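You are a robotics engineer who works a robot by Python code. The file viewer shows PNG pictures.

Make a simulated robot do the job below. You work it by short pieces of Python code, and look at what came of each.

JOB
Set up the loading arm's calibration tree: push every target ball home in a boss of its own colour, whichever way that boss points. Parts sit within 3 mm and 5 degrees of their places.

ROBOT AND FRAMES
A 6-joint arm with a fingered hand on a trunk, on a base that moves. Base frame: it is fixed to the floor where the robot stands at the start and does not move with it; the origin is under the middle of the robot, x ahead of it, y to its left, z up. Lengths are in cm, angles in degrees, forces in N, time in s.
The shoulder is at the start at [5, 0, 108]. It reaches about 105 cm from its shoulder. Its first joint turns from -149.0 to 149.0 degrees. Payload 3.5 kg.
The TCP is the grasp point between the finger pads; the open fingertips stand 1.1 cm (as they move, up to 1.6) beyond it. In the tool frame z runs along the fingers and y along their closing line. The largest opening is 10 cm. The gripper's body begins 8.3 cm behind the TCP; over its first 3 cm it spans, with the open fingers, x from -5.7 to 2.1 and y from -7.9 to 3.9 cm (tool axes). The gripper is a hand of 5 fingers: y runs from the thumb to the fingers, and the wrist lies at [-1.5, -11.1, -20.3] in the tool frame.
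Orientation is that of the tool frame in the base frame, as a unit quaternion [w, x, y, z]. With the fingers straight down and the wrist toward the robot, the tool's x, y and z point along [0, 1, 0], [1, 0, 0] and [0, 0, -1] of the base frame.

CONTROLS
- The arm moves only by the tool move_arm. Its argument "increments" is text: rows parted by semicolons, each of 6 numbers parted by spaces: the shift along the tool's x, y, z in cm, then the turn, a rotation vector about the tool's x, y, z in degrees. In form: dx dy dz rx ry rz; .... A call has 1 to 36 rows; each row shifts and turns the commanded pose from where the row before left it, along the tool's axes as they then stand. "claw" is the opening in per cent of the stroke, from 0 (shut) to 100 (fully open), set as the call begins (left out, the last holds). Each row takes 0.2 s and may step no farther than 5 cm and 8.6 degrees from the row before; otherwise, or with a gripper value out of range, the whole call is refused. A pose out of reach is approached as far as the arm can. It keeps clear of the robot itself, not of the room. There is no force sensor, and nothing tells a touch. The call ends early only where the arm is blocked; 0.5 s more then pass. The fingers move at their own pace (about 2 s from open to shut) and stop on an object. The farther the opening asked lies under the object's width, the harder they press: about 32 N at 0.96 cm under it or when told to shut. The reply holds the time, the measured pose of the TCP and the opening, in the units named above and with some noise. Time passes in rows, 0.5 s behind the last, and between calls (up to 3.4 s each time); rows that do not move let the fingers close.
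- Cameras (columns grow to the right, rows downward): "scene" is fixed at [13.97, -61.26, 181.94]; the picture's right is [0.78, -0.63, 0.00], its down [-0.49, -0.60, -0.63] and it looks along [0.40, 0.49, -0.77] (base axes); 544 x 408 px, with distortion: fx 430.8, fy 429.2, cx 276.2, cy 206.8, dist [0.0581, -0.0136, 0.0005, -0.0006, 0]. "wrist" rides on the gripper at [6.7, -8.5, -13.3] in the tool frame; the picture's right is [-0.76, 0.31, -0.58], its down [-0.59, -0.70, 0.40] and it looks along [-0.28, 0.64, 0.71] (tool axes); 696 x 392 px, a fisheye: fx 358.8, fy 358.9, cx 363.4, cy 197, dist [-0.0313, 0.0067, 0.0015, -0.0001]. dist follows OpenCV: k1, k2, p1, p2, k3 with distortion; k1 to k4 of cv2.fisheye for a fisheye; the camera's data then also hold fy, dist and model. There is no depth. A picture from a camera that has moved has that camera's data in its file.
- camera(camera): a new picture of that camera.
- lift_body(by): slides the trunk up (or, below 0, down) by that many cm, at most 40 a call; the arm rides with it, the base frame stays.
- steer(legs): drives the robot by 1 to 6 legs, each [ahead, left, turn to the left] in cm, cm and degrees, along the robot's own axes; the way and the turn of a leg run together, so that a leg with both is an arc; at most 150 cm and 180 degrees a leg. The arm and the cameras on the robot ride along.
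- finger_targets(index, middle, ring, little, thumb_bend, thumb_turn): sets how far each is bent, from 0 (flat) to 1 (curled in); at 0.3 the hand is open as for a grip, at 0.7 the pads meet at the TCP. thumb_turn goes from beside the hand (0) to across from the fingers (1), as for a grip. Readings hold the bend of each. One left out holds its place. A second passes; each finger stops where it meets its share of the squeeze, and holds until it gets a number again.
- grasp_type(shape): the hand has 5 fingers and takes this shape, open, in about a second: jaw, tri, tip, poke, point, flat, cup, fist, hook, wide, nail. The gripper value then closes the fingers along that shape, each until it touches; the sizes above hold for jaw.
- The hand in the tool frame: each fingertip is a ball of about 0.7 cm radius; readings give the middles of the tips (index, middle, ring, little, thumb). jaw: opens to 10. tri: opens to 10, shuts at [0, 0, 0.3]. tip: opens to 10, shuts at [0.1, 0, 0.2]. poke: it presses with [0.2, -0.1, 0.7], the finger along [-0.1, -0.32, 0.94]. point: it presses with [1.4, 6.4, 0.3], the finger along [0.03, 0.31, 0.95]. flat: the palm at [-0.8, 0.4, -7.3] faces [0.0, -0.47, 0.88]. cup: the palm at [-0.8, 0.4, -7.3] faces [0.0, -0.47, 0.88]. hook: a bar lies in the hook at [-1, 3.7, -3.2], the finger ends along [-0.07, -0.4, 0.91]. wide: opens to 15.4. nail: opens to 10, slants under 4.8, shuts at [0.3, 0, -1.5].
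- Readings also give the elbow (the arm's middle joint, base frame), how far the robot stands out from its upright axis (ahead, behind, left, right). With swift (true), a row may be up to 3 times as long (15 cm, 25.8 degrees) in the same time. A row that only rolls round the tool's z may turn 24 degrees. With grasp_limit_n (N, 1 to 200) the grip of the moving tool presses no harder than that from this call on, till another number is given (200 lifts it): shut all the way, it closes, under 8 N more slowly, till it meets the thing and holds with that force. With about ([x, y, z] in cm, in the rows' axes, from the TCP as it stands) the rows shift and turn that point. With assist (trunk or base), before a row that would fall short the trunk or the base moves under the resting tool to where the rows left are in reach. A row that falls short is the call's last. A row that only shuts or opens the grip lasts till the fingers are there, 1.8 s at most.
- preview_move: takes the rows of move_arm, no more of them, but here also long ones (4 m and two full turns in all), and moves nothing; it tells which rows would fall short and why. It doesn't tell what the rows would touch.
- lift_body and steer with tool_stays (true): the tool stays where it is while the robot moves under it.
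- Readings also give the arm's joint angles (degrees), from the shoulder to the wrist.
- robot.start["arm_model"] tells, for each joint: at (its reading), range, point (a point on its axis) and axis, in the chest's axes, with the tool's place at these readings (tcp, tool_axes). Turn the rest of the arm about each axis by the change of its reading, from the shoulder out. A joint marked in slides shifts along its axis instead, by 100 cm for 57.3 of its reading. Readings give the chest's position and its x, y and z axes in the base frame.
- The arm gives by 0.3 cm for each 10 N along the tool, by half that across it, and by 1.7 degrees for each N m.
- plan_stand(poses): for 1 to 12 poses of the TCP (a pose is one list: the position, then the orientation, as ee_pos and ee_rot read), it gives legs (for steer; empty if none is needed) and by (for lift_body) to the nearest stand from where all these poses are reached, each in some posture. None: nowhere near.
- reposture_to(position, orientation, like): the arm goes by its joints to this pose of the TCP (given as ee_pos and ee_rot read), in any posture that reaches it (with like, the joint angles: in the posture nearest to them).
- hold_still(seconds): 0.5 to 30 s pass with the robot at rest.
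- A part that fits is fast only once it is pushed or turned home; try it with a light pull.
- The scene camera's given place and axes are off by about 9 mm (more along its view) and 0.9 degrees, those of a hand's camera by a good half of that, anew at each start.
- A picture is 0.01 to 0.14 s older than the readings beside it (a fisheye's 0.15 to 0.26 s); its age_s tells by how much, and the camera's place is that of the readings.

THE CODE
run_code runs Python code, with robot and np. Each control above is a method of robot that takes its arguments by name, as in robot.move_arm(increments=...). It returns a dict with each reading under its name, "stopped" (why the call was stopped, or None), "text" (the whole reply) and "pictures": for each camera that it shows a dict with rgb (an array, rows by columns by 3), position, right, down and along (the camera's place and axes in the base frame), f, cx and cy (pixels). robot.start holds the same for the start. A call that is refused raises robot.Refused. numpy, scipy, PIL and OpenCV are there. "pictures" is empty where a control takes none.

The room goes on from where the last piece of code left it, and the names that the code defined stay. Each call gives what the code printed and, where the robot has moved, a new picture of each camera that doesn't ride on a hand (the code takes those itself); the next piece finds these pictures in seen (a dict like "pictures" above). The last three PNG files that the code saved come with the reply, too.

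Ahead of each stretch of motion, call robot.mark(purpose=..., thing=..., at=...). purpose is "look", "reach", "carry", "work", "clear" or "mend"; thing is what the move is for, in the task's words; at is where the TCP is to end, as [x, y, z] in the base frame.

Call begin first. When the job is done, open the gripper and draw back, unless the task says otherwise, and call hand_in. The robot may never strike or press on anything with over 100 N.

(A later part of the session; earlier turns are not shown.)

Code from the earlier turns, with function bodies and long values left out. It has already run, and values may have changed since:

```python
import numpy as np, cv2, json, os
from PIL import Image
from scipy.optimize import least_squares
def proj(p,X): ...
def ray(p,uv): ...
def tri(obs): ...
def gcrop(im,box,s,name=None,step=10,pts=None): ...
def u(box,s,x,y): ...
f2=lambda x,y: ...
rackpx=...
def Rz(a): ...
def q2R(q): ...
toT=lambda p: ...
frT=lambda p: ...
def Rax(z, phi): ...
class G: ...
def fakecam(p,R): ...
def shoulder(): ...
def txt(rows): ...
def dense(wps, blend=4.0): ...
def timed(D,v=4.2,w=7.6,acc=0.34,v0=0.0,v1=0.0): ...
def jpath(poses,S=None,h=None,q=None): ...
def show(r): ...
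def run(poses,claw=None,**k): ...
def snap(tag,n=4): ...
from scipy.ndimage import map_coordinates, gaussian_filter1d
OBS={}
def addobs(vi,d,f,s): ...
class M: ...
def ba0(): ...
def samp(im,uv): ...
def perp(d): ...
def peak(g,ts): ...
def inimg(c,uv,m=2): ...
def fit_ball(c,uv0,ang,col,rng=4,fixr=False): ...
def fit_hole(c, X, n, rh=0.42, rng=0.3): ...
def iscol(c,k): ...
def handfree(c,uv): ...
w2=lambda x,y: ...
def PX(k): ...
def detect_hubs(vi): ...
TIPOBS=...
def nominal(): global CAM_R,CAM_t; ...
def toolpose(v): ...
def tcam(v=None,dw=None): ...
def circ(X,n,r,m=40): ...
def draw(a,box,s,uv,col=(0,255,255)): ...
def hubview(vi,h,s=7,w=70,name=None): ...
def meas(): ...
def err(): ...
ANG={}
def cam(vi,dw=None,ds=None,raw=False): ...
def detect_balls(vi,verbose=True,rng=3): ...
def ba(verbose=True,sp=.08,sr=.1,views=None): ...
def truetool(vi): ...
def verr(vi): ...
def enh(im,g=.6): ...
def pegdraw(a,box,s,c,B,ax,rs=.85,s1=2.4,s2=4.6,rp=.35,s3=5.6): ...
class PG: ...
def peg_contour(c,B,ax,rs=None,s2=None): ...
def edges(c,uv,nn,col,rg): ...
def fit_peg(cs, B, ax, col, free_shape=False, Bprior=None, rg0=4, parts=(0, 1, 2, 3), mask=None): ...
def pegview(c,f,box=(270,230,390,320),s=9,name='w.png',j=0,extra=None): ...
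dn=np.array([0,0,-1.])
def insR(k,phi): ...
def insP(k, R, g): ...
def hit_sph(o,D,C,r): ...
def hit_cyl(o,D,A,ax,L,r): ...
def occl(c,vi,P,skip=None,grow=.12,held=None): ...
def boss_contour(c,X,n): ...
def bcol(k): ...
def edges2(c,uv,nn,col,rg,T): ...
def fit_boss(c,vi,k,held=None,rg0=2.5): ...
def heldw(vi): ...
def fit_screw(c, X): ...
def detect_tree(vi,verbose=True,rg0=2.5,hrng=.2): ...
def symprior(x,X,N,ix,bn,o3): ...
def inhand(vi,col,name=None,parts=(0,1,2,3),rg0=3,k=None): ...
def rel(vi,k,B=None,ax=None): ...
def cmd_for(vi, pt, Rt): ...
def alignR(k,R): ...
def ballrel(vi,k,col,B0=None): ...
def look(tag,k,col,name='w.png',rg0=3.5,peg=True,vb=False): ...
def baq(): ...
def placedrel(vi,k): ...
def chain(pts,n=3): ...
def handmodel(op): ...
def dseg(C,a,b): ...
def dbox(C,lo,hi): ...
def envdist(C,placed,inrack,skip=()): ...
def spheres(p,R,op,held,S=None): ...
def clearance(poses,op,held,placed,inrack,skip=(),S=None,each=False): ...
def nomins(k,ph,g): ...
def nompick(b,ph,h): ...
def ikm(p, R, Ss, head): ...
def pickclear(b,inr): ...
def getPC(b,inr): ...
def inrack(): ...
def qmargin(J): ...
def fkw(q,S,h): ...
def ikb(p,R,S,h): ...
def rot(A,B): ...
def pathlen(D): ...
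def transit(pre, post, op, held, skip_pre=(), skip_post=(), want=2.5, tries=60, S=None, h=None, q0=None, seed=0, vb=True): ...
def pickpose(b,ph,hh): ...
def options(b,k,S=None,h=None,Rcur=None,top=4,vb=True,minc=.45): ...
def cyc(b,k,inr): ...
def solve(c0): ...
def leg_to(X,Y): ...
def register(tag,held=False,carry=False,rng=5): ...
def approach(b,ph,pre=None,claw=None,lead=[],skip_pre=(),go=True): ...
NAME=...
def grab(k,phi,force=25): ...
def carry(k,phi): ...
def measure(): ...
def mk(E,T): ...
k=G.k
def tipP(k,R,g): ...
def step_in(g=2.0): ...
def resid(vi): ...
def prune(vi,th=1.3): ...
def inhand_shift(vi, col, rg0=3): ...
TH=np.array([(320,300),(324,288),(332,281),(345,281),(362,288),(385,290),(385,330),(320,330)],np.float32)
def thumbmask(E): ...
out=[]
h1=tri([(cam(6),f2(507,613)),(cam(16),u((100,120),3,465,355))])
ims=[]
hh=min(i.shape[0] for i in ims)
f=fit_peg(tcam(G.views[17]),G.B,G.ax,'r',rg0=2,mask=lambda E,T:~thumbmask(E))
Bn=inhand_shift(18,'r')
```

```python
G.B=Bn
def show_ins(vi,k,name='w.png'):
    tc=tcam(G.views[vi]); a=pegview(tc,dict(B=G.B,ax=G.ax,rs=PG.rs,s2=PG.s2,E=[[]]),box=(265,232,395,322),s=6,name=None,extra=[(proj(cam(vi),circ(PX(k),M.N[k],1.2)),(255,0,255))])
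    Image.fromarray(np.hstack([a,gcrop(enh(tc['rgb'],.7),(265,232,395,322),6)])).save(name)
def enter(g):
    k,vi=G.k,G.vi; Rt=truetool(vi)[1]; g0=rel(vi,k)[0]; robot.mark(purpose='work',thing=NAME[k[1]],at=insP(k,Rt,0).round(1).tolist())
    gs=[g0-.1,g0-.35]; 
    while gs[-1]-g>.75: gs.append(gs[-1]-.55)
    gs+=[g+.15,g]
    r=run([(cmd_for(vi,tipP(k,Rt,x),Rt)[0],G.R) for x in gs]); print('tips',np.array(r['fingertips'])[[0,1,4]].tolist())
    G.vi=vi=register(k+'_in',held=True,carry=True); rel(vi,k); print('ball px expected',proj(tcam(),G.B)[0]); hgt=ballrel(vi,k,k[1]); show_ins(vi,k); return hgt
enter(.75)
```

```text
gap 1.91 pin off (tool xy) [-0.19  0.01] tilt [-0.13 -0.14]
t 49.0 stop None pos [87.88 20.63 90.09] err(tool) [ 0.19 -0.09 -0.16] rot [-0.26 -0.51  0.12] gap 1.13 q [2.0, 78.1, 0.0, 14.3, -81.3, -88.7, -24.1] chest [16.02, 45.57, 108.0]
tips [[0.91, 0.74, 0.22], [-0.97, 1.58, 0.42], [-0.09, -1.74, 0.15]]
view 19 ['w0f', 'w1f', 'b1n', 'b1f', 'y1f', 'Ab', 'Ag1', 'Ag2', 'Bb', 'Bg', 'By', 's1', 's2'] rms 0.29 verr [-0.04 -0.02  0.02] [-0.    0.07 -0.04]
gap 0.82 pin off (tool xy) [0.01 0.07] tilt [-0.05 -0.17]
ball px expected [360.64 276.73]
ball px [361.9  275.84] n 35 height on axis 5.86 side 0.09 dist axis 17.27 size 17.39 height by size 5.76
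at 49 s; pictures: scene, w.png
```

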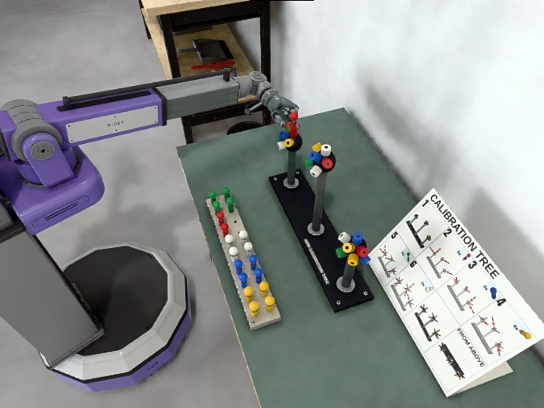

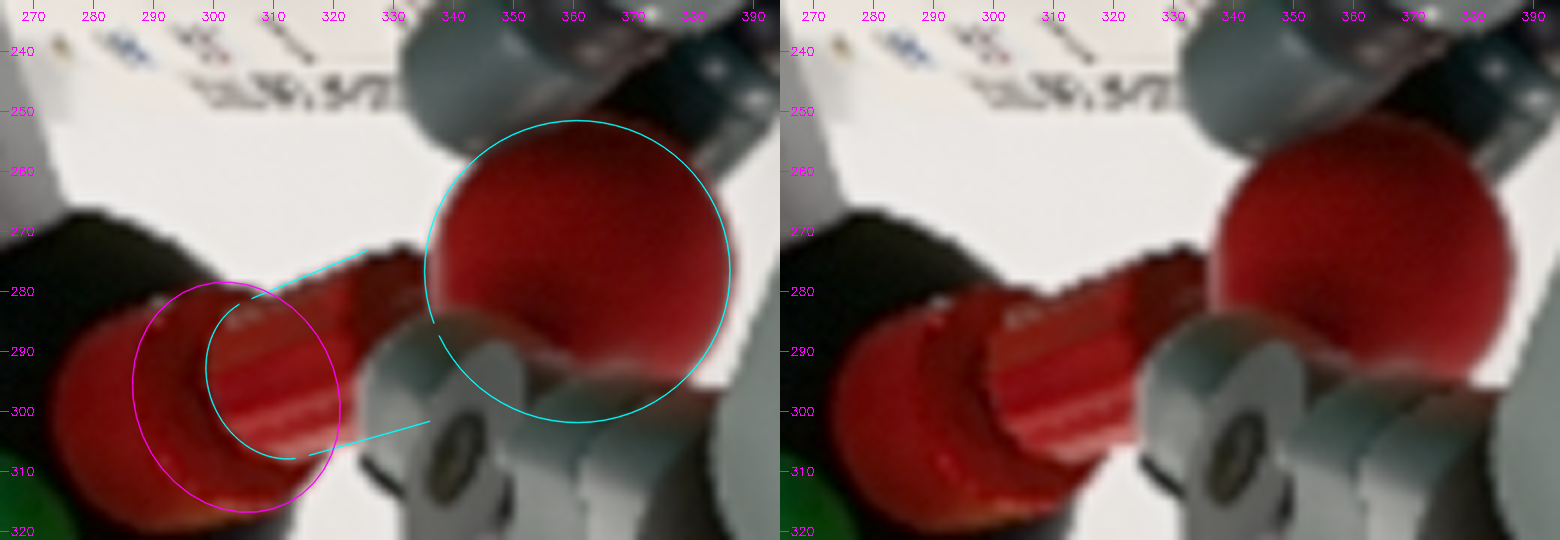

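```python
def push(d):
    k=G.k; n=M.N[k]; m=int(np.ceil(d/.4)); r=run([(G.p-n*d*(i+1)/m,G.R) for i in range(m)]); print('tips',np.array(r['fingertips'])[[0,1,4]].tolist())
    G.vi=vi=register(k+'_push',held=True,carry=True); rel(vi,k); print('ball px expected',proj(tcam(),G.B)[0]); hgt=ballrel(vi,k,k[1]); show_ins(vi,k); return hgt
push(1.3)
```

```text
t 50.3 stop None pos [87.3  19.72 90.45] err(tool) [ 0.08 -0.15 -0.33] rot [-0.36 -0.58  0.02] gap 1.51 q [2.7, 78.2, 0.0, 14.0, -81.4, -88.0, -24.4] chest [15.99, 45.57, 107.94]
tips [[0.8, 0.74, 0.23], [-0.78, 1.58, 0.32], [-0.07, -1.48, 0.2]]
view 20 ['w0n', 'w0f', 'w1f', 'b1f', 'y1f', 'Ab', 'Ag1', 'Ag2', 'Bb', 'Bg', 'By', 'Ar2', 's1', 's2'] rms 0.47 verr [-0.01  0.11  0.03] [-0.03  0.04 -0.03]
gap -0.13 pin off (tool xy) [ 0.1  -0.04] tilt [-0.12  0.07]
ball px expected [360.47 276.68]
ball px [366.15 277.7 ] n 25 height on axis 4.97 side -0.09 dist axis 17.33 size 17.63 height by size 4.74
at 50 s; pictures: scene, w.png
```

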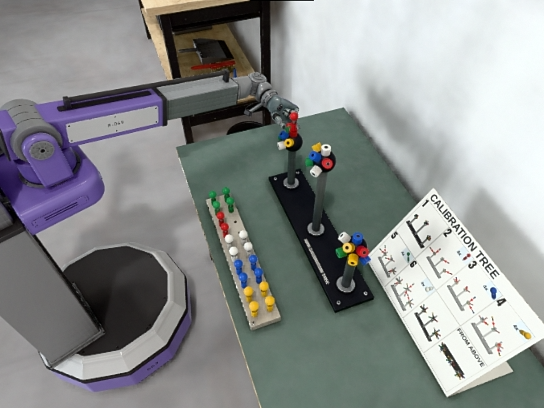

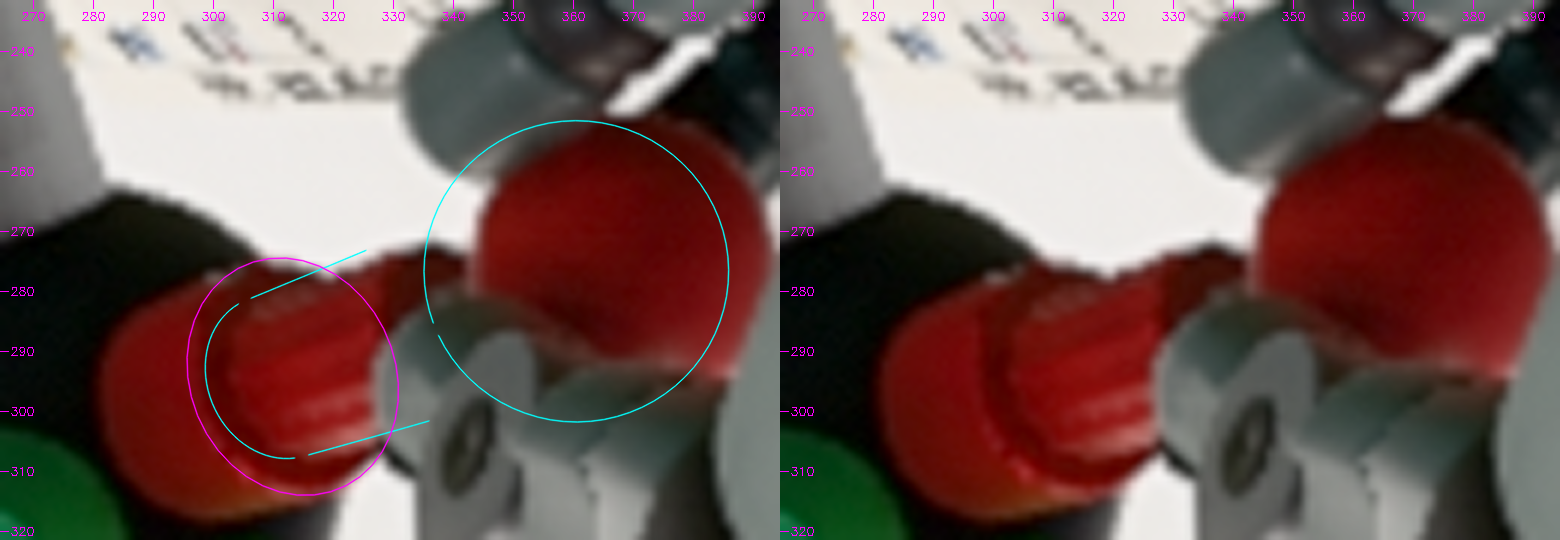

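```python
def release_rows(dist=5):
    n=M.N[G.k]; p0=G.p.copy()
    return [(p0+n*.05,G.R),(p0+n*.1,G.R),(p0+n*.2,G.R)],(p0+n*.2,G.R),(p0+n*dist,G.R)
def release():
    k=G.k; lead,a,b=release_rows(); robot.mark(purpose='clear',thing=NAME[k[1]],at=b[0].round(1).tolist())
    r=run(lead+timed(dense([a,b]),v=2.5),claw=38); M.placed[k]=len(G.views)
    G.vi=vi=register(k+'_out'); placedrel(vi,k); c=cam(vi); box=(240,235,360,330); a=gcrop(enh(c['rgb'],.7),box,6); b_=a.copy()
    pegdraw(a,box,6,c,PX(k)+M.N[k]*5.05,-M.N[k],rs=.825,s1=2.5,s2=5.05,rp=1.2,s3=5.05); Image.fromarray(np.hstack([a,b_])).save('w.png')
release()
```

```text
t 53.2 stop None pos [89.85 23.58 89.26] err(tool) [ 0.22 -0.06 -0.1 ] rot [-0.34 -0.49  0.07] gap 3.9 q [-0.4, 77.9, 0.0, 15.5, -80.8, -91.0, -23.5] chest [15.95, 45.5, 107.99]
view 21 ['w0f', 'w1f', 'b1f', 'y1f', 'Ab', 'Ag1', 'Ag2', 'Bb', 'Bg', 'By', 's1', 's2'] rms 0.24 verr [-0.08 -0.08 -0.03] [-0.03  0.02  0.05]
ball px [320.02 292.01] n 51 height on axis 5.23 side -0.04 dist axis 20.62 size 20.80 height by size 5.09
at 53 s; pictures: scene, w.png
```

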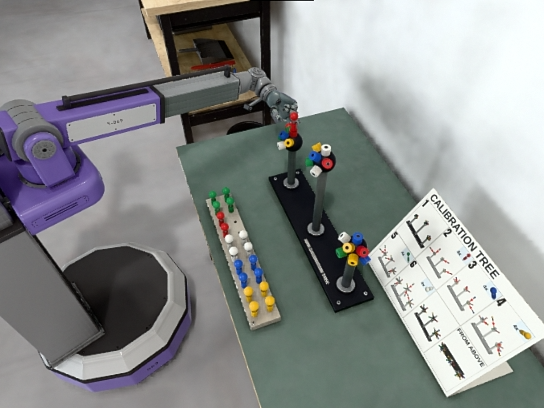

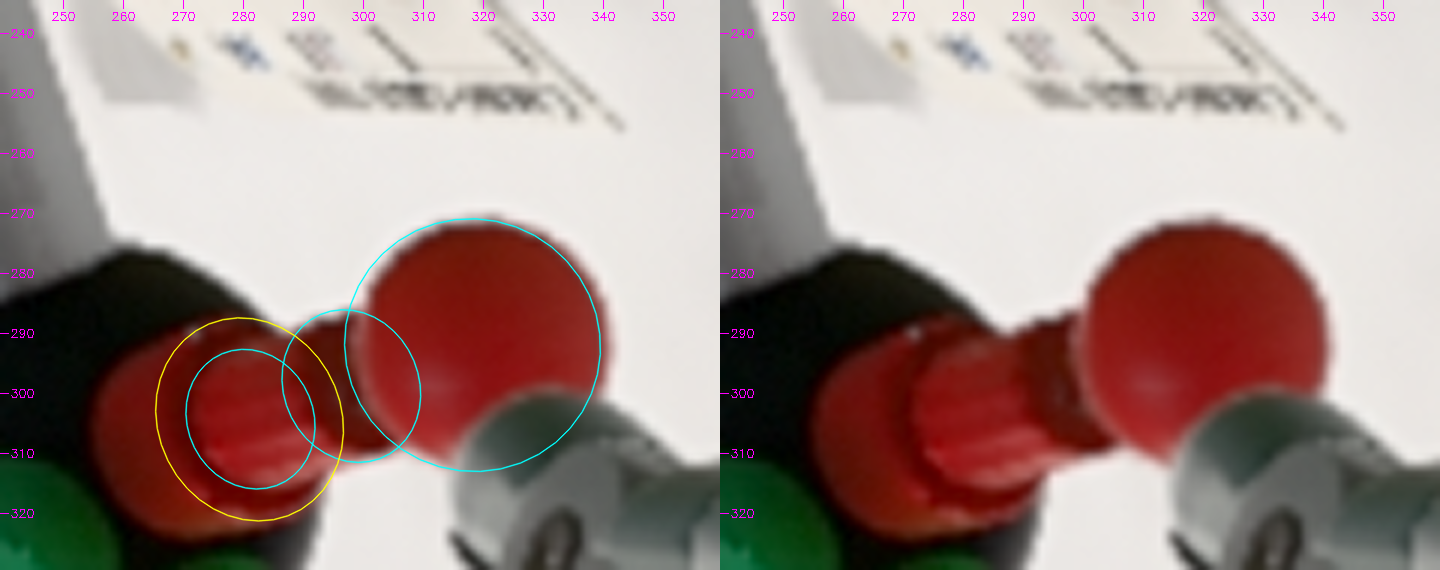

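```python
def detect_placed(vi,verbose=False):
    c=cam(vi); held=heldw(vi); out=[]
    for k,v0 in M.placed.items():
        if vi<v0: continue
        X=M.X.get('p'+k,PX(k)+M.N[k]*5.07); d=X-c['position']; L=np.linalg.norm(d); d/=L; uv0=proj(c,X)[0]
        if not inimg(c,uv0,0) or d@c['along']<.3 or L>65: continue
        P=circ(X,d,M.RB*L/np.sqrt(L*L-M.RB**2),73)[:72]; vis=~occl(c,vi,P,skip='P'+k,held=held)
        if vis.sum()<30: continue
        uv=proj(c,P[vis]); nn=uv-uv0; nn/=np.linalg.norm(nn,axis=1)[:,None]; x=np.zeros(3); good=True
        for rg in(3.5,1.5):
            E,ok=edges(c,uv+x[:2],nn,k[1],rg)
            if ok.sum()<25: good=False; break
            A=np.c_[nn,np.ones(len(nn))][ok]; dd=((E-uv)*nn).sum(1)[ok]; so=least_squares(lambda x:np.r_[A@x-dd,(x[2]-M.eb)*2],x,loss='cauchy',f_scale=.4); x=so.x
        if not good: continue
        inl=np.abs(so.fun[:-1])<.6; Ai=np.vstack([A[inl],[0,0,2]]); sd=np.sqrt(np.linalg.eigvalsh(np.linalg.inv(Ai.T@Ai+1e-9*np.eye(3))[:2,:2]).max())
        if sd<.42 and inl.sum()>=25: POBS[(vi,k)]=(uv0+x[:2],sd); out.append('%s(%.1f,%.1f)'%(k,*x[:2]))
    if verbose: print(vi,out)
POBS={}
def seats(ks=None,vb=True):
    res={}
    for k in (M.placed if ks is None else ks):
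        ob=[(cam(vi),uv,vi) for (vi,j),(uv,sd) in POBS.items() if j==k]
        if not ob: print(k,'unseen'); continue
        n=M.N[k]; a,b=perp(n); A=np.zeros((3,3)); g=np.zeros(3); X0=PX(k)+n*5.07; per=[]
        for c,uv,vi in ob:
            d=ray(c,uv)[0]; L=np.linalg.norm(X0-c['position']); W=(np.eye(3)-np.outer(d,d))/(L*.45/359)**2; A+=W; g+=W@(c['position']-X0)
            t,s=np.linalg.lstsq(np.c_[d,-n],PX(k)-c['position'],rcond=None)[0]; an=np.degrees(np.arccos(abs(d@n)))
            if an>50: per.append('%d:%.2f'%(vi,s))
        A2=A+(np.eye(3)-np.outer(n,n))/.15**2; x=np.linalg.solve(A2,g); sd=np.sqrt(n@np.linalg.inv(A2)@n); lat=np.linalg.norm(x-n*(x@n)); res[k]=(5.07+x@n,sd,lat)
        if vb: print('%4s height %.2f +- %.2f lateral %.2f (%.1f deg) views %d side:'%(k,5.07+x@n,sd,lat,np.degrees(lat/5.07),len(ob)),' '.join(per[-6:]))
    return res
Hp=(frT([-10,41,101]),Rax([0,0,-1],50))
c=fakecam(*Hp); print(proj(c,np.array([PX('Ar2'),PX('Ar2')+5*M.N['Ar2'],PX('Ar1'),PX('Ar1')+5*M.N['Ar1']])), np.linalg.norm(PX('Ar2')-c['position']), ikb(*Hp,*shoulder()))
for T_,ph in[([-8,40,103],55),([-5,42,104],65),([-10,38,104],55)]:
    Hp=(frT(T_),Rax([0,0,-1],ph)); c=fakecam(*Hp); d=c['position']-PX('Ar2'); print(T_,proj(c,np.array([PX('Ar2'),PX('Ar2')+5*M.N['Ar2'],PX('Ar1'),PX('Ar1')+5*M.N['Ar1']])).round().tolist(), np.linalg.norm(d),d@M.N['Ar2'], ikb(*Hp,*shoulder()))
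for X,Y in[(-72,-30),(-70,-30),(-72,-33),(-70,-27)]:
    S=frT([X,Y,108]); print(X,Y)
    for b,k_ in[('r0n','Br'),('r1n','Cr'),('b0f','Cb2')]: options(b,k_,S,0.,Rcur=Rax([0,0,-1],45),top=1)
```

```text
[[377.46 125.64]
 [332.05 121.91]
 [447.39 106.18]
 [483.41  79.45]] 37.27122984020054 [  0.53 104.5    0.     2.86 -33.93 -89.    63.83]
[-8, 40, 103] [[355.0, 142.0], [309.0, 144.0], [425.0, 119.0], [460.0, 92.0]] 36.87294468428133 16.477907930839763 [  1.73 105.85   0.     4.53 -34.91 -92.19  66.09]
[-5, 42, 104] [[353.0, 148.0], [310.0, 157.0], [418.0, 118.0], [452.0, 92.0]] 37.749025430527055 19.12459783238241 [  0.05 105.4    0.     7.61 -37.19 -98.45  75.49]
[-10, 38, 104] [[327.0, 133.0], [280.0, 135.0], [397.0, 109.0], [431.0, 80.0]] 36.810030578211375 13.869215208351934 [  3.22 107.6    0.     3.34 -34.57 -92.81  63.92]
-72 -30
r0n Br [(-8.66, 35.0, 35.0, 27.0, 0.84, 29.0, 4.55, 120.0)]
r1n Cr [(-15.22, 35.0, 35.0, 29.0, 0.85, 38.0, 4.21, 114.0)]
b0f Cb2 [(128.02, 40.0, 15.0, 8.0, 0.61, 7.0, 4.19, 214.0)]
-70 -30
r0n Br [(-8.66, 35.0, 35.0, 26.0, 0.84, 28.0, 4.55, 120.0)]
r1n Cr [(-15.22, 35.0, 35.0, 25.0, 0.85, 38.0, 4.21, 114.0)]
b0f Cb2 []
-72 -33
r0n Br [(-8.66, 35.0, 35.0, 26.0, 0.84, 29.0, 4.55, 120.0)]
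r1n Cr [(-15.22, 35.0, 35.0, 28.0, 0.85, 38.0, 4.21, 114.0)]
b0f Cb2 [(114.09, 40.0, 15.0, 16.0, 0.61, 11.0, 4.19, 214.0)]
-70 -27
r0n Br [(-8.66, 35.0, 35.0, 27.0, 0.84, 28.0, 4.55, 120.0)]
r1n Cr [(-15.22, 35.0, 35.0, 15.0, 0.85, 37.0, 4.21, 114.0)]
b0f Cb2 []
at 53 s; pictures: none, as the robot has not moved
```

```python
Hp=(frT([-11,38,103]),Rax([0,0,-1],50)); n=M.N['Ar2']
P,pen=transit([(G.p,G.R),(G.p+n*2,G.R)],[Hp],True,False)
robot.mark(purpose='clear',thing='red target ball',at=Hp[0].round(1).tolist())
r=run(P); vi=register('side1')
for i in range(14,vi+1): detect_placed(i,True)
seats()
c=cam(vi); q=proj(c,M.H['A'])[0].astype(int); gcrop(enh(c['rgb'],.7),(q[0]-100,q[1]-70,q[0]+80,q[1]+50),8,'w.png')
```

```text
transit rows 19 pen 0.00 x [0. 0. 0. 0. 0. 0. 0. 0. 0. 0. 0.] clear (2.65, 'PAr2', 0, 20) of 92 margin 15.2 max dq [3. 2. 5.]
t 57.4 stop None pos [ 75.66  32.77 103.04] err(tool) [-0.1  -0.19 -0.04] rot [-0.11 -0.02 -0.29] gap 3.9 q [3.6, 107.3, 0.0, 2.1, -33.0, -89.6, 59.8] chest [16.02, 45.48, 107.89]
view 22 ['Ar1', 'Ab', 'Ay', 'Ag1', 'Ag2', 'Bw1', 'Bb', 'Bg', 'By', 'Ar2', 'B', 's1', 's2'] rms 0.35 verr [-0.2   0.    0.09] [-0.09  0.19  0.02]
14 ['Ar1(0.8,0.1)']
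15 ['Ar1(0.2,0.6)']
16 []
17 []
18 []
19 []
20 []
21 ['Ar2(1.6,0.0)']
22 ['Ar1(-0.0,0.0)', 'Ar2(1.2,-1.3)']
 Ar1 height 5.05 +- 0.06 lateral 0.04 (0.4 deg) views 3 side: 22:5.06
 Ar2 height 4.97 +- 0.04 lateral 0.15 (1.8 deg) views 2 side: 22:4.96
at 57 s; pictures: scene, w.png
```

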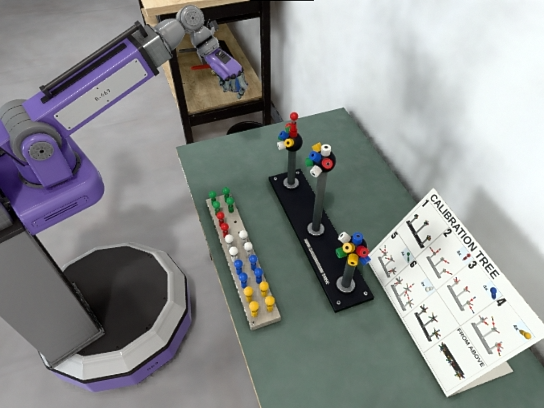

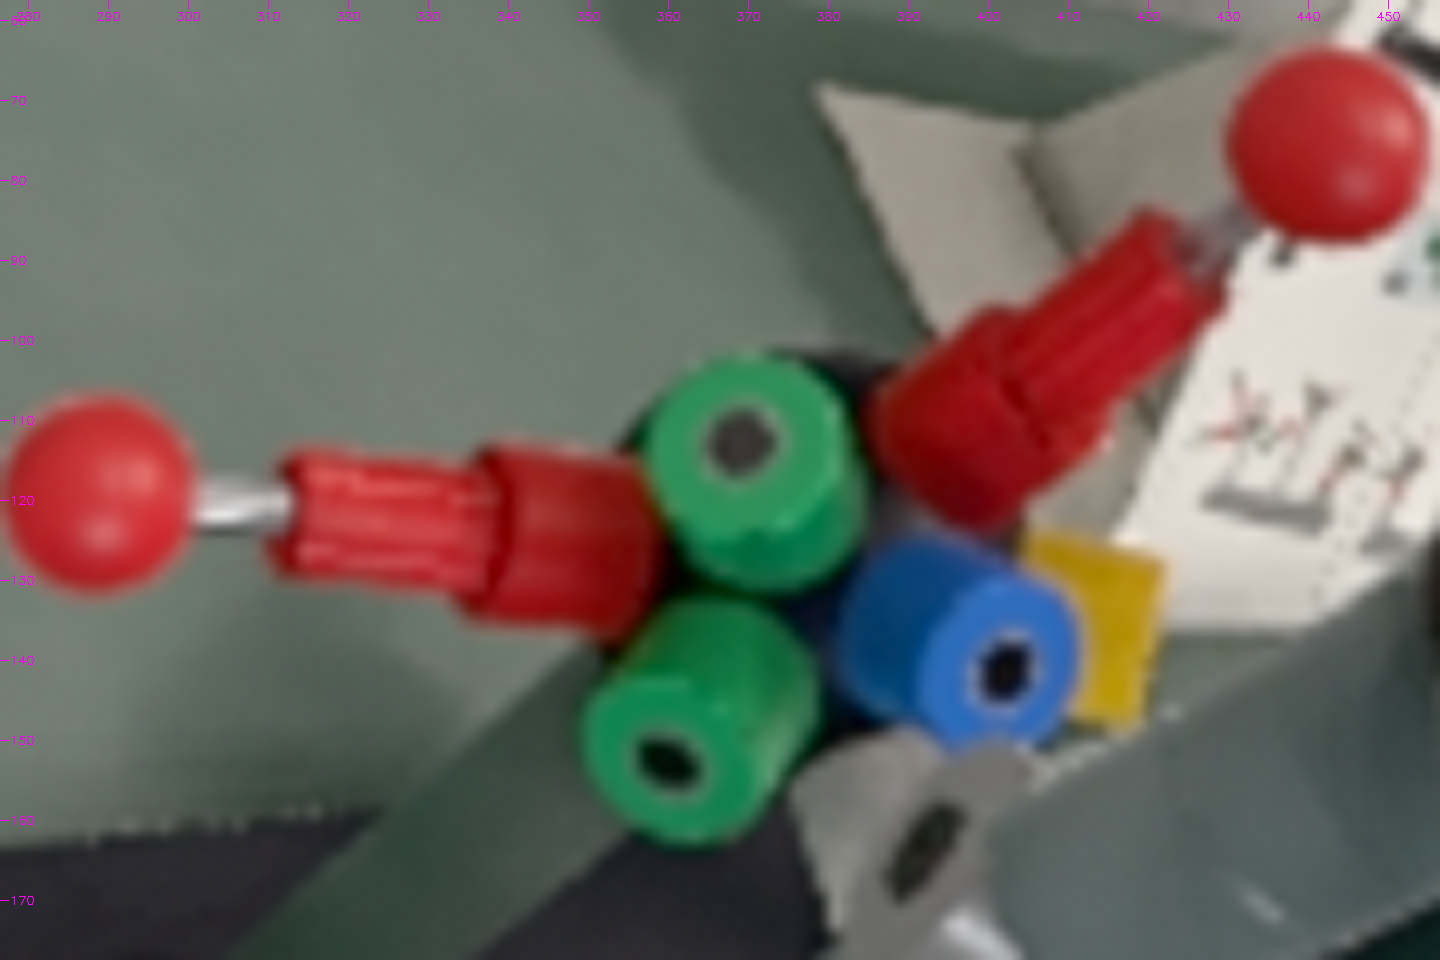

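```python
def arc_to(X,Y,turn):
    r=G.r; S,h=shoulder(); c=np.array(r['chest position']); th=np.radians(turn); c1=frT([X,Y,S[2]])-Rz(h+th)@np.array([5,-.17,0]); d=Rz(-h)@(c1-c); d[2]=0
    w=Rz(-th/2)@d*((th/2)/np.sin(th/2) if abs(th)>1e-6 else 1); poses=[]; cs=[]
    for t in np.linspace(1e-3,1,25):
        dt=Rz(h)@Rz(th*t/2)@w*t*(np.sin(th*t/2)/(th*t/2) if abs(th)>1e-6 else 1); Q=Rz(th*t); poses.append((c+dt+Q@(G.p-c),Q@G.R)); cs.append(toT(c+dt))
    print('leg',w[:2],turn,'hand ends',toT(poses[-1][0]),'clear',clearance(poses,True,False,list(M.placed),inrack()),'base X max',max(x[0] for x in cs),'end',c1)
    return [round(float(w[0]),1),round(float(w[1]),1),turn]
def drive(leg):
    p0,R0_=np.array(G.r['ee_pos']),q2R(G.r['ee_rot']); e=G.R.T@(p0-G.p); E=G.R.T@R0_
    r=robot.steer(legs=[leg]); G.r=r; R=q2R(r['ee_rot']); G.R=R@E.T; G.p=np.array(r['ee_pos'])-G.R@e; show(r); print(r['robot x, y, heading'],'shoulder',toT(shoulder()[0]),'hand',toT(G.p)); return r
for X,Y in[(-72,-34),(-71,-36),(-73,-36)]:
    for b,k_ in[('b0f','Cb2')]: options(b,k_,frT([X,Y,108]),np.radians(33),Rcur=Rax([0,0,-1],45),top=1)
leg=arc_to(-72,-35,33)
robot.mark(purpose='reach',thing='red target ball',at=pickpose('r0n',35,0)[0].round(1).tolist())
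r=drive(leg); print(r['text'])
```

```text
b0f Cb2 [(111.95, 40.0, 15.0, 18.0, 0.61, 12.0, 4.19, 214.0)]
b0f Cb2 [(99.57, 40.0, 20.0, 20.0, 0.61, 17.0, 4.24, 213.0)]
b0f Cb2 [(114.23, 40.0, 15.0, 26.0, 0.61, 11.0, 4.19, 214.0)]
leg [-43.68 -56.08] 33 hand ends [-27.95  -0.01 103.  ] clear (14.34, 'Ab', 5, 0) base X max -71.81738398664302 end [ -9.47 -19.83 107.92]
t 61.4 stop None pos [ 47.61   2.1  102.93] err(tool) [-0.1  -0.19 -0.04] rot [-0.11 -0.02 -0.29] gap 3.9 q [3.6, 107.2, 0.0, 2.0, -33.0, -89.6, 59.7] chest [-9.3, -20.08, 107.88]
[-9.07, -20.13, 33.7] shoulder [-71.8  -35.15 107.91] hand [-27.86   0.14 102.89]
clock: 61.4
ee_pos: [47.61, 2.1, 102.93]
ee_rot: [0.001, 0.886, 0.463, -0.001]
finger_gap: 3.9
shape: tri
bend: [0.55, 0.55, 0.94, 0.96, 0.54, 1.0]
fingertips: [[0.92, 2.63, 0.34], [-0.93, 2.64, 0.41], [-2.25, -1.66, -4.14], [-3.29, -1.65, -4.89], [0.02, -2.82, 0.26]]
joint angles: [3.6, 107.2, 0.0, 2.0, -33.0, -89.6, 59.7]
elbow: [29.39, 2.46, 120.34]
trunk travel left (down, up): [-57.5, 13.5]
robot x, y, heading: [-9.07, -20.13, 33.7]
stands out: [64.0, 31.8, 31.0, 31.0]
chest position: [-9.3, -20.08, 107.88]
chest axes: [[0.8331, 0.5531, -0.0007], [-0.5531, 0.8331, -0.0006], [0.0002, 0.0009, 1.0]]
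at 61 s; pictures: scene
```

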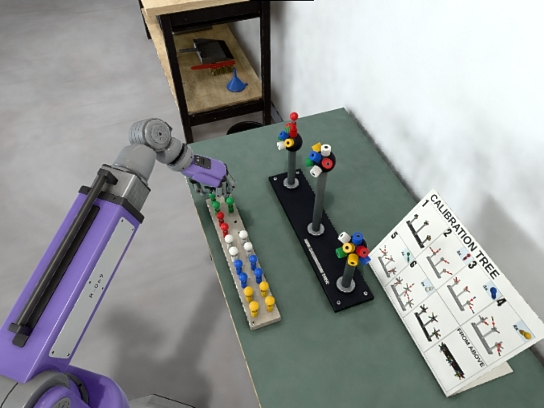

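```python
_reg=register
def register(tag,held=False,carry=False,rng=5):
    v=snap(tag,3); vi=len(G.views)-1
    if held: v['held']=(G.B,G.ax)
    M.dv[vi]=M.dv[vi-1].copy() if carry else np.zeros(6)
    detect_balls(vi,False,rng=rng); detect_tree(vi,False,rg0=3.5,hrng=.3); baq()
    for key in [x for x in OBS if x[0]==vi]: del OBS[key]
    for key in [x for x in ANG if x[0]==vi]: del ANG[key]
    detect_balls(vi,False); detect_tree(vi,False); baq(); n0=len(resid(vi)); prune(vi,1.2)
    if len(resid(vi))<n0: baq()
    detect_placed(vi); e=resid(vi)
    print('view',vi,' '.join(e),'(dropped %d)'%(n0-len(e)),'rms %.2f'%np.sqrt((np.array(list(e.values()))**2).mean()) if e else 'NONE','verr',*verr(vi)); return vi
vi=register('stand3')
o=options('r0n','Br'); approach('r0n',o[0][1])
```

```text
view 23 g0n g0f g1n g1f r0n r1n w0n w0f w1n w1f b0n b0f b1f y0f Bw2 s1 (dropped 0) rms 0.11 verr [ 0.01 -0.    0.02] [ 0.01  0.01 -0.03]
r0n Br [(-21.16, 15.0, 15.0, 38.0, 1.56, 32.0, 4.75, 111.0), (-20.74, 15.0, 10.0, 38.0, 1.56, 30.0, 4.82, 111.0), (-20.74, 15.0, 20.0, 38.0, 1.56, 31.0, 4.68, 111.0), (-19.48, 15.0, 5.0, 38.0, 1.56, 28.0, 4.9, 113.0)]
transit rows 9 pen 0.00 x [0. 0. 0. 0. 0. 0. 0. 0. 0. 0. 0.] clear (7.68, 'rack', 33, 0) of 34 margin 16.2 max dq [0. 3. 3.]
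t 63.5 stop None pos [53.46 11.98 83.47] err(tool) [ 0.   -0.22 -0.04] rot [-0.2  -0.11 -0.12] gap 3.9 q [-1.8, 85.9, 0.0, 6.4, -35.9, -73.9, 75.3] chest [-9.28, -20.04, 107.88]
view 24 g0n g0f g1n g1f r0n Cw Cb1 Cy1 Cg C s1 (dropped 0) rms 0.13 verr [-0.01  0.04  0.13] [-0.04 -0.    0.07]
ball in tool [ 0.17 -0.09  4.39] tilt [0.06 0.24]
at 63 s; pictures: scene, w.png
```

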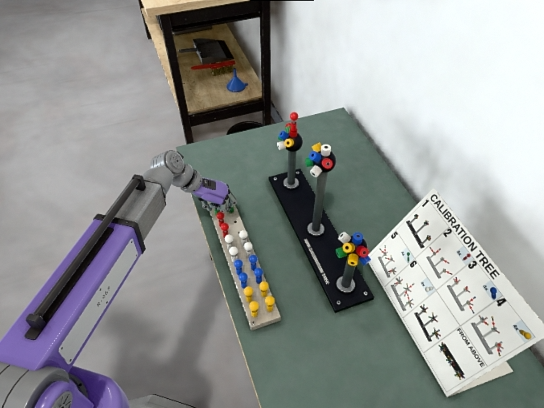

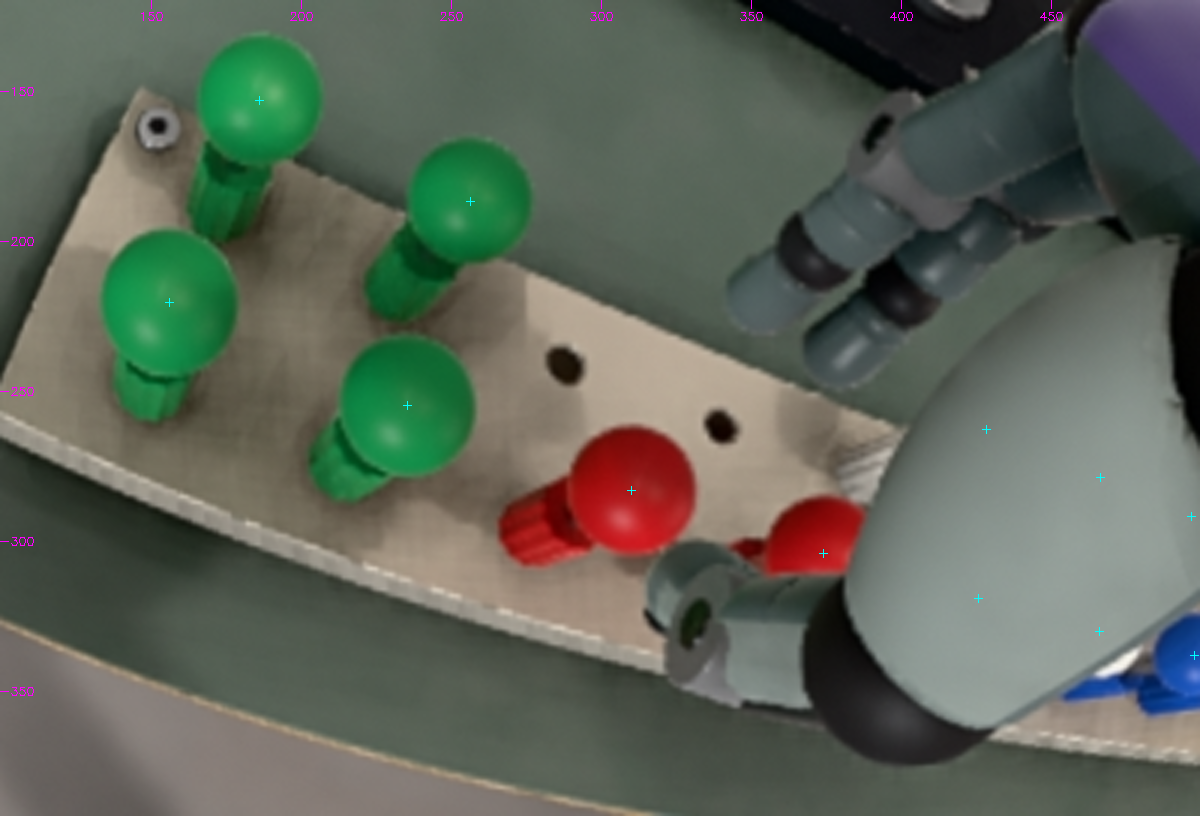

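```python
def ballintool(v,col,z=None,uv0=(351,268)):
    v=dict(v); v['rgb']=v['rgb'].astype(np.float32); tc=tcam(v); f=fit_ball(tc,uv0,1.23/17.2,col,rng=6)
    if f is None: return None
    d=ray(tc,f['uv'])[0]; L=M.RB/np.sin(f['ang']-M.eb/359); return f['uv'],tc['position']+d*L,tc['position']+d*(.33-tc['position'][2])/d[2],f['n']
print('g2 at',ballintool(G.atv,'r'))
for i in(4,5,6,7,8,9): print(i,ballintool(G.views[i],'r'),G.views[i]['tips'][[0,1,4]].tolist())
p,R=truetool(4); print(R.T@(M.X['r0f']-p))
print(proj(tcam(),np.array([t for t,_ in TIPOBS]))-np.array([q for _,q in TIPOBS])); print(G.balog)
```

```text
g2 at (array([350.03, 272.2 ]), array([-0.03, -0.29,  0.5 ]), array([ 0.05, -0.39,  0.33]), 70)
4 (array([351.21, 266.16]), array([ 0.11, -0.07,  0.33]), array([ 0.11, -0.07,  0.33]), 55) [[0.82, 2.58, 0.44], [-0.88, 2.6, 0.39], [-0.01, -2.76, 0.33]]
5 (array([350.93, 271.48]), array([ 0.09, -0.4 ,  0.2 ]), array([ 0.02, -0.33,  0.33]), 41) [[0.95, 1.53, 0.42], [-0.94, 1.33, 0.34], [0.03, -2.13, 0.26]]
6 (array([351.55, 268.75]), array([ 0.12, -0.27,  0.18]), array([ 0.04, -0.18,  0.33]), 61) [[0.83, 1.35, 0.38], [-0.76, 1.27, 0.36], [-0.06, -1.88, 0.26]]
7 (array([350.28, 267.64]), array([ 0.09, -0.12,  0.41]), array([ 0.13, -0.17,  0.33]), 40) [[0.94, 1.39, 0.4], [-0.89, 1.28, 0.43], [0.11, -1.88, 0.25]]
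8 (array([350.12, 268.17]), array([ 0.12, -0.19,  0.35]), array([ 0.13, -0.2 ,  0.33]), 47) [[0.94, 1.39, 0.4], [-0.95, 1.24, 0.33], [0.06, -1.96, 0.29]]
9 (array([350.25, 267.94]), array([ 0.13, -0.19,  0.33]), array([ 0.12, -0.18,  0.33]), 57) [[0.92, 1.25, 0.47], [-0.95, 1.24, 0.33], [0.06, -1.96, 0.29]]
[ 0.11 -0.06  0.33]
[[ 1.06  0.49]
 [-0.01 -1.79]
 [ 0.99  0.07]
 [ 1.01  0.01]
 [ 1.22 -1.66]]
chi 0.55 n 879 dw [ 0.08 -0.02  0.08 -0.27  0.76 -0.28] [0.03 0.03 0.06 0.04 0.04 0.05] rb 4.828 +- 0.012 RB 1.222 eb -0.11
large 3 [(13, 'Ar1', [-1.3, 0.7]), (19, 'Ab', [-1.2, 0.4]), (20, 'Ar2', [-1.9, 0.8])]
at 63 s; pictures: none, as the robot has not moved
```

```python
GB=np.array([.13,-.2,.3])
def sync():
    PG.eb=M.eb; PG.rs=.825-(M.eb+.18)*.058
def measure():
    k=G.k; G.vi=vi=register(k+'_5',held=True); sync(); v=G.views[vi]; tc=tcam(v); col=k[1]
    f0=fit_ball(tc,proj(tc,G.B)[0],M.RB/17.2,col,rng=8)
    B=G.B if f0 is None else tc['position']+ray(tc,f0['uv'])[0]*np.linalg.norm(G.B-tc['position'])
    mk=lambda E,T:~thumbmask(E)
    f=fit_peg(tc,B,G.ax,col,rg0=6,mask=mk); f=fit_peg(tc,f['B'],f['ax'],col,rg0=2.5,mask=mk)
    d=f['B']-tc['position']; print('inhand B',f['B'],'tilt',np.degrees(f['ax'][:2]),f['n'],'mad %.2f'%f['mad'],'tips',np.array(G.r['fingertips'])[[0,1,4]].tolist())
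    G.B,G.ax=f['B'],f['ax']; v['held']=(G.B,G.ax); rel(vi,k)
    pegview(tc,f,box=(250,230,395,325),s=8,name='w.png',extra=[(proj(cam(vi),circ(PX(k),M.N[k],r_)),(255,0,255)) for r_ in(.4,1.2)])
    hubview(vi,k[0],s=5,w=85,name='w2.png')
grab('Br',15,force=16); print(ballintool(G.atv,'r'))
```

```text
t 64.6 stop None pos [53.39 11.86 79.16] err(tool) [-0.18 -0.35  0.18] rot [-0.21  0.15  0.04] gap 3.9 q [-1.6, 81.9, 0.0, 6.7, -36.6, -70.6, 77.7] chest [-9.28, -20.04, 107.88]
t 66.1 stop None pos [53.4  11.87 79.19] err(tool) [-0.16 -0.34  0.15] rot [-0.2  -0.11 -0.06] gap 1.74 q [-1.6, 81.9, 0.0, 6.7, -36.6, -70.6, 77.7] chest [-9.28, -20.04, 107.88]
tips [[0.91, 1.52, 0.42], [-0.9, 1.31, 0.4], [0.02, -1.85, 0.23]]
transit rows 16 pen 0.00 x [0. 0. 0. 0. 0. 0. 0. 0. 0. 0. 0.] clear (-0.86, 'rack', 0, 71) of 77 margin 17.3 max dq [8. 4. 4.]
t 70.0 stop None pos [ 68.35 -18.   112.59] err(tool) [-0.04 -0.12 -0.05] rot [ 0.15 -0.06 -0.24] gap 1.43 q [42.7, 105.2, 0.0, 5.2, 27.5, -47.3, 36.1] chest [-9.13, -20.17, 107.99]
view 25 Ar1 Ab Ay Bw1 Bb Br Bw2 Bg By A (dropped 1) rms 0.24 verr [-0.02 -0.03  0.05] [-0.01 -0.01  0.05]
inhand B [ 0.31 -0.22 -0.18] tilt [-1.7  -0.75] [49, 18, 8, 36] mad 0.17 tips [[0.91, 1.52, 0.42], [-0.9, 1.31, 0.4], [-0.06, -1.72, 0.26]]
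gap 5.45 pin off (tool xy) [ 0.1  -0.27] tilt [-2.21 -1.13]
(array([351.81, 265.09]), array([ 0.23, -0.15,  0.09]), array([ 0.11, -0.  ,  0.33]), 72)
at 70 s; pictures: scene, w.png, w2.png
```

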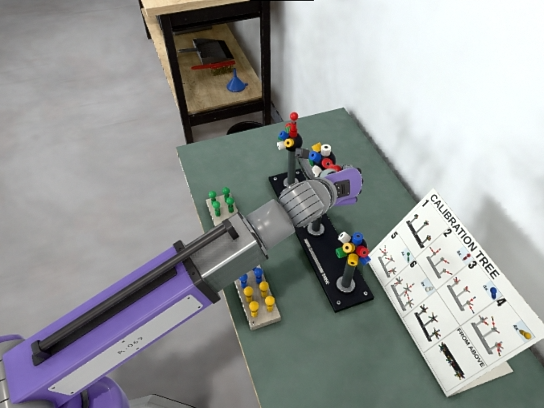

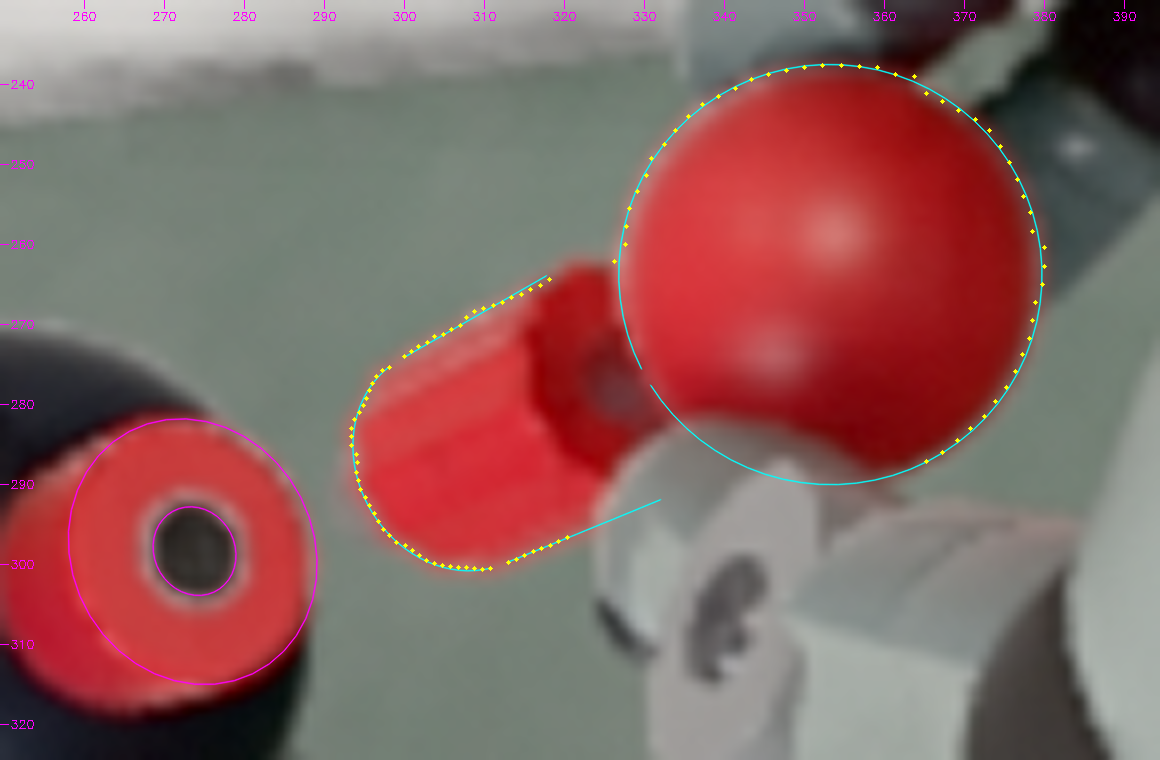

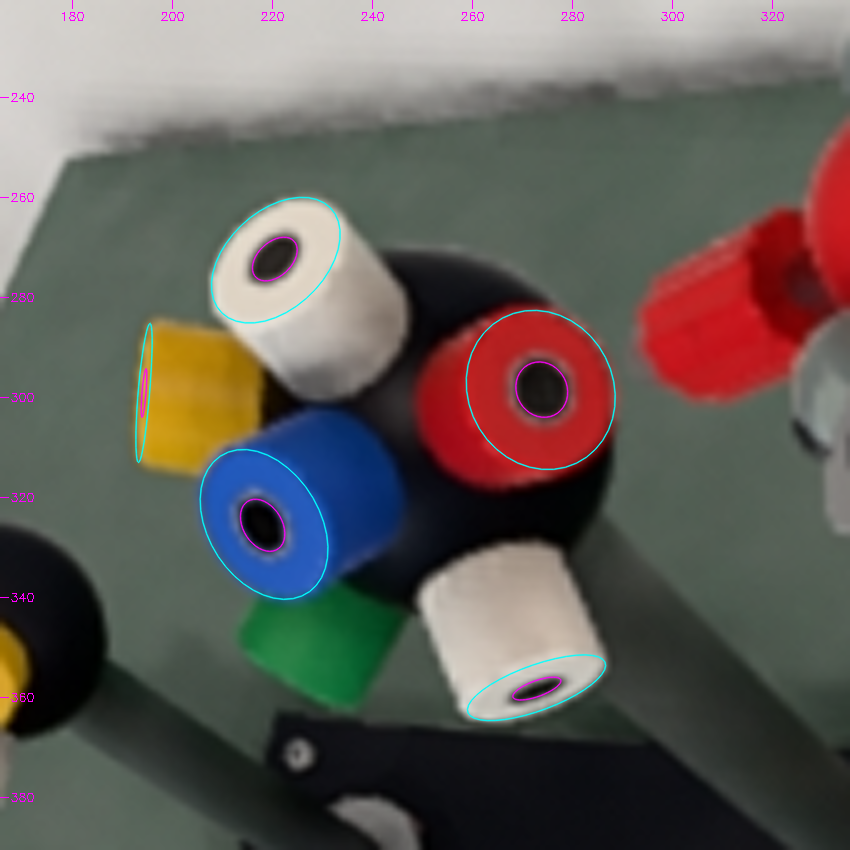

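```python
def collect():
    D=[]
    for (vi,k) in list(OBS):
        if k in rackpx and vi>=0:
            c=cam(vi); X=M.X[k]; d=X-c['position']; L=np.linalg.norm(d)
            if L>32: continue
            P=circ(X,d/L,1.22*L/np.sqrt(L*L-1.22**2),73)[:72]; uv=proj(c,P); uv0=proj(c,X)[0]; nn=uv-uv0; nn/=np.linalg.norm(nn,axis=1)[:,None]
            ts=np.arange(-4,4.01,.25); pr=samp(c['rgb'],uv[:,None]+ts[None,:,None]*nn[:,None]); ins=pr[:,4:8].mean(1); out=pr[:,-8:-4].mean(1)
            ok=iscol(ins,k[0])&~iscol(out,k[0])&inimg(c,uv,5)&(np.abs(pr[:,-1]-pr[:,-8]).max(1)<14)
            if ok.sum()>15: D.append((vi,k,L,pr[ok],nn[ok]))
    return D
DD=collect(); ts=np.arange(-4,4.01,.25)
def e_grad(pr,g):
    x=(np.maximum(pr,0)/255)**g; gm=np.linalg.norm(gaussian_filter1d(x,2,axis=1,order=1,mode='nearest'),axis=-1); gm[:,:7]=0; gm[:,-7:]=0; return peak(gm,ts)[0]
def e_area(pr,g,mode='rgb'):
    x=(np.maximum(pr,0)/255)**g
    if mode=='chroma': x=x-(x@np.array([.299,.587,.114]))[...,None]
    a=x[:,2:6].mean(1); b=x[:,-6:-2].mean(1); w=a-b; s=np.einsum('ntc,nc->nt',x-b[:,None],w)/(w*w).sum(1)[:,None]
    return ts[6]-.125+s[:,6:-6].sum(1)*.25
for name,fn in[('grad1',lambda p:e_grad(p,1)),('grad1.6',lambda p:e_grad(p,1.6)),('grad2.2',lambda p:e_grad(p,2.2)),('area1',lambda p:e_area(p,1)),('area1.6',lambda p:e_area(p,1.6)),('area2.2',lambda p:e_area(p,2.2)),('chroma1',lambda p:e_area(p,1,'chroma'))]:
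    e=[];con=[];cl=[];Ls=[];per=[]
    for vi,k,L,pr,nn in DD:
        x=fn(pr); e+=list(x); lum=pr@np.array([.299,.587,.114]); con+=list(np.log((lum[:,4:8].mean(1)+5)/(lum[:,-8:-4].mean(1)+5))); cl+=[k[0]]*len(x); Ls+=[L]*len(x); per.append(np.median(x))
    e,con,cl,Ls=map(np.array,(e,con,cl,Ls)); A=np.c_[np.ones(len(e)),con,359/Ls]; so=least_squares(lambda x:A@x-e,np.zeros(3),loss='soft_l1',f_scale=.3)
    print(name,'const,contrast,dR',so.x.round(3).tolist(),'mad %.3f'%np.median(np.abs(so.fun)),'per-ball sd %.3f'%np.std(per),{c_:round(float(np.median(e[cl==c_])),2) for c_ in 'rgbw' if (cl==c_).any()},len(DD))
```

```text
grad1 const,contrast,dR [-0.754, 0.256, 0.041] mad 0.252 per-ball sd 0.289 {'r': -0.19, 'g': -0.09, 'w': 0.75} 28
grad1.6 const,contrast,dR [-0.54, 0.055, 0.042] mad 0.197 per-ball sd 0.203 {'r': 0.21, 'g': 0.2, 'w': 0.56} 28
grad2.2 const,contrast,dR [-0.352, -0.108, 0.04] mad 0.195 per-ball sd 0.164 {'r': 0.49, 'g': 0.38, 'w': 0.37} 28
area1 const,contrast,dR [-0.551, 0.178, 0.03] mad 0.170 per-ball sd 0.206 {'r': -0.13, 'g': -0.07, 'w': 0.65} 28
area1.6 const,contrast,dR [-0.425, 0.017, 0.034] mad 0.175 per-ball sd 0.171 {'r': 0.18, 'g': 0.2, 'w': 0.53} 28
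area2.2 const,contrast,dR [-0.322, -0.146, 0.035] mad 0.174 per-ball sd 0.158 {'r': 0.36, 'g': 0.38, 'w': 0.39} 28
chroma1 const,contrast,dR [-0.341, 0.122, 0.015] mad 0.125 per-ball sd 0.157 {'r': -0.07, 'g': -0.14, 'w': 0.6} 28
at 70 s; pictures: none, as the robot has not moved
```

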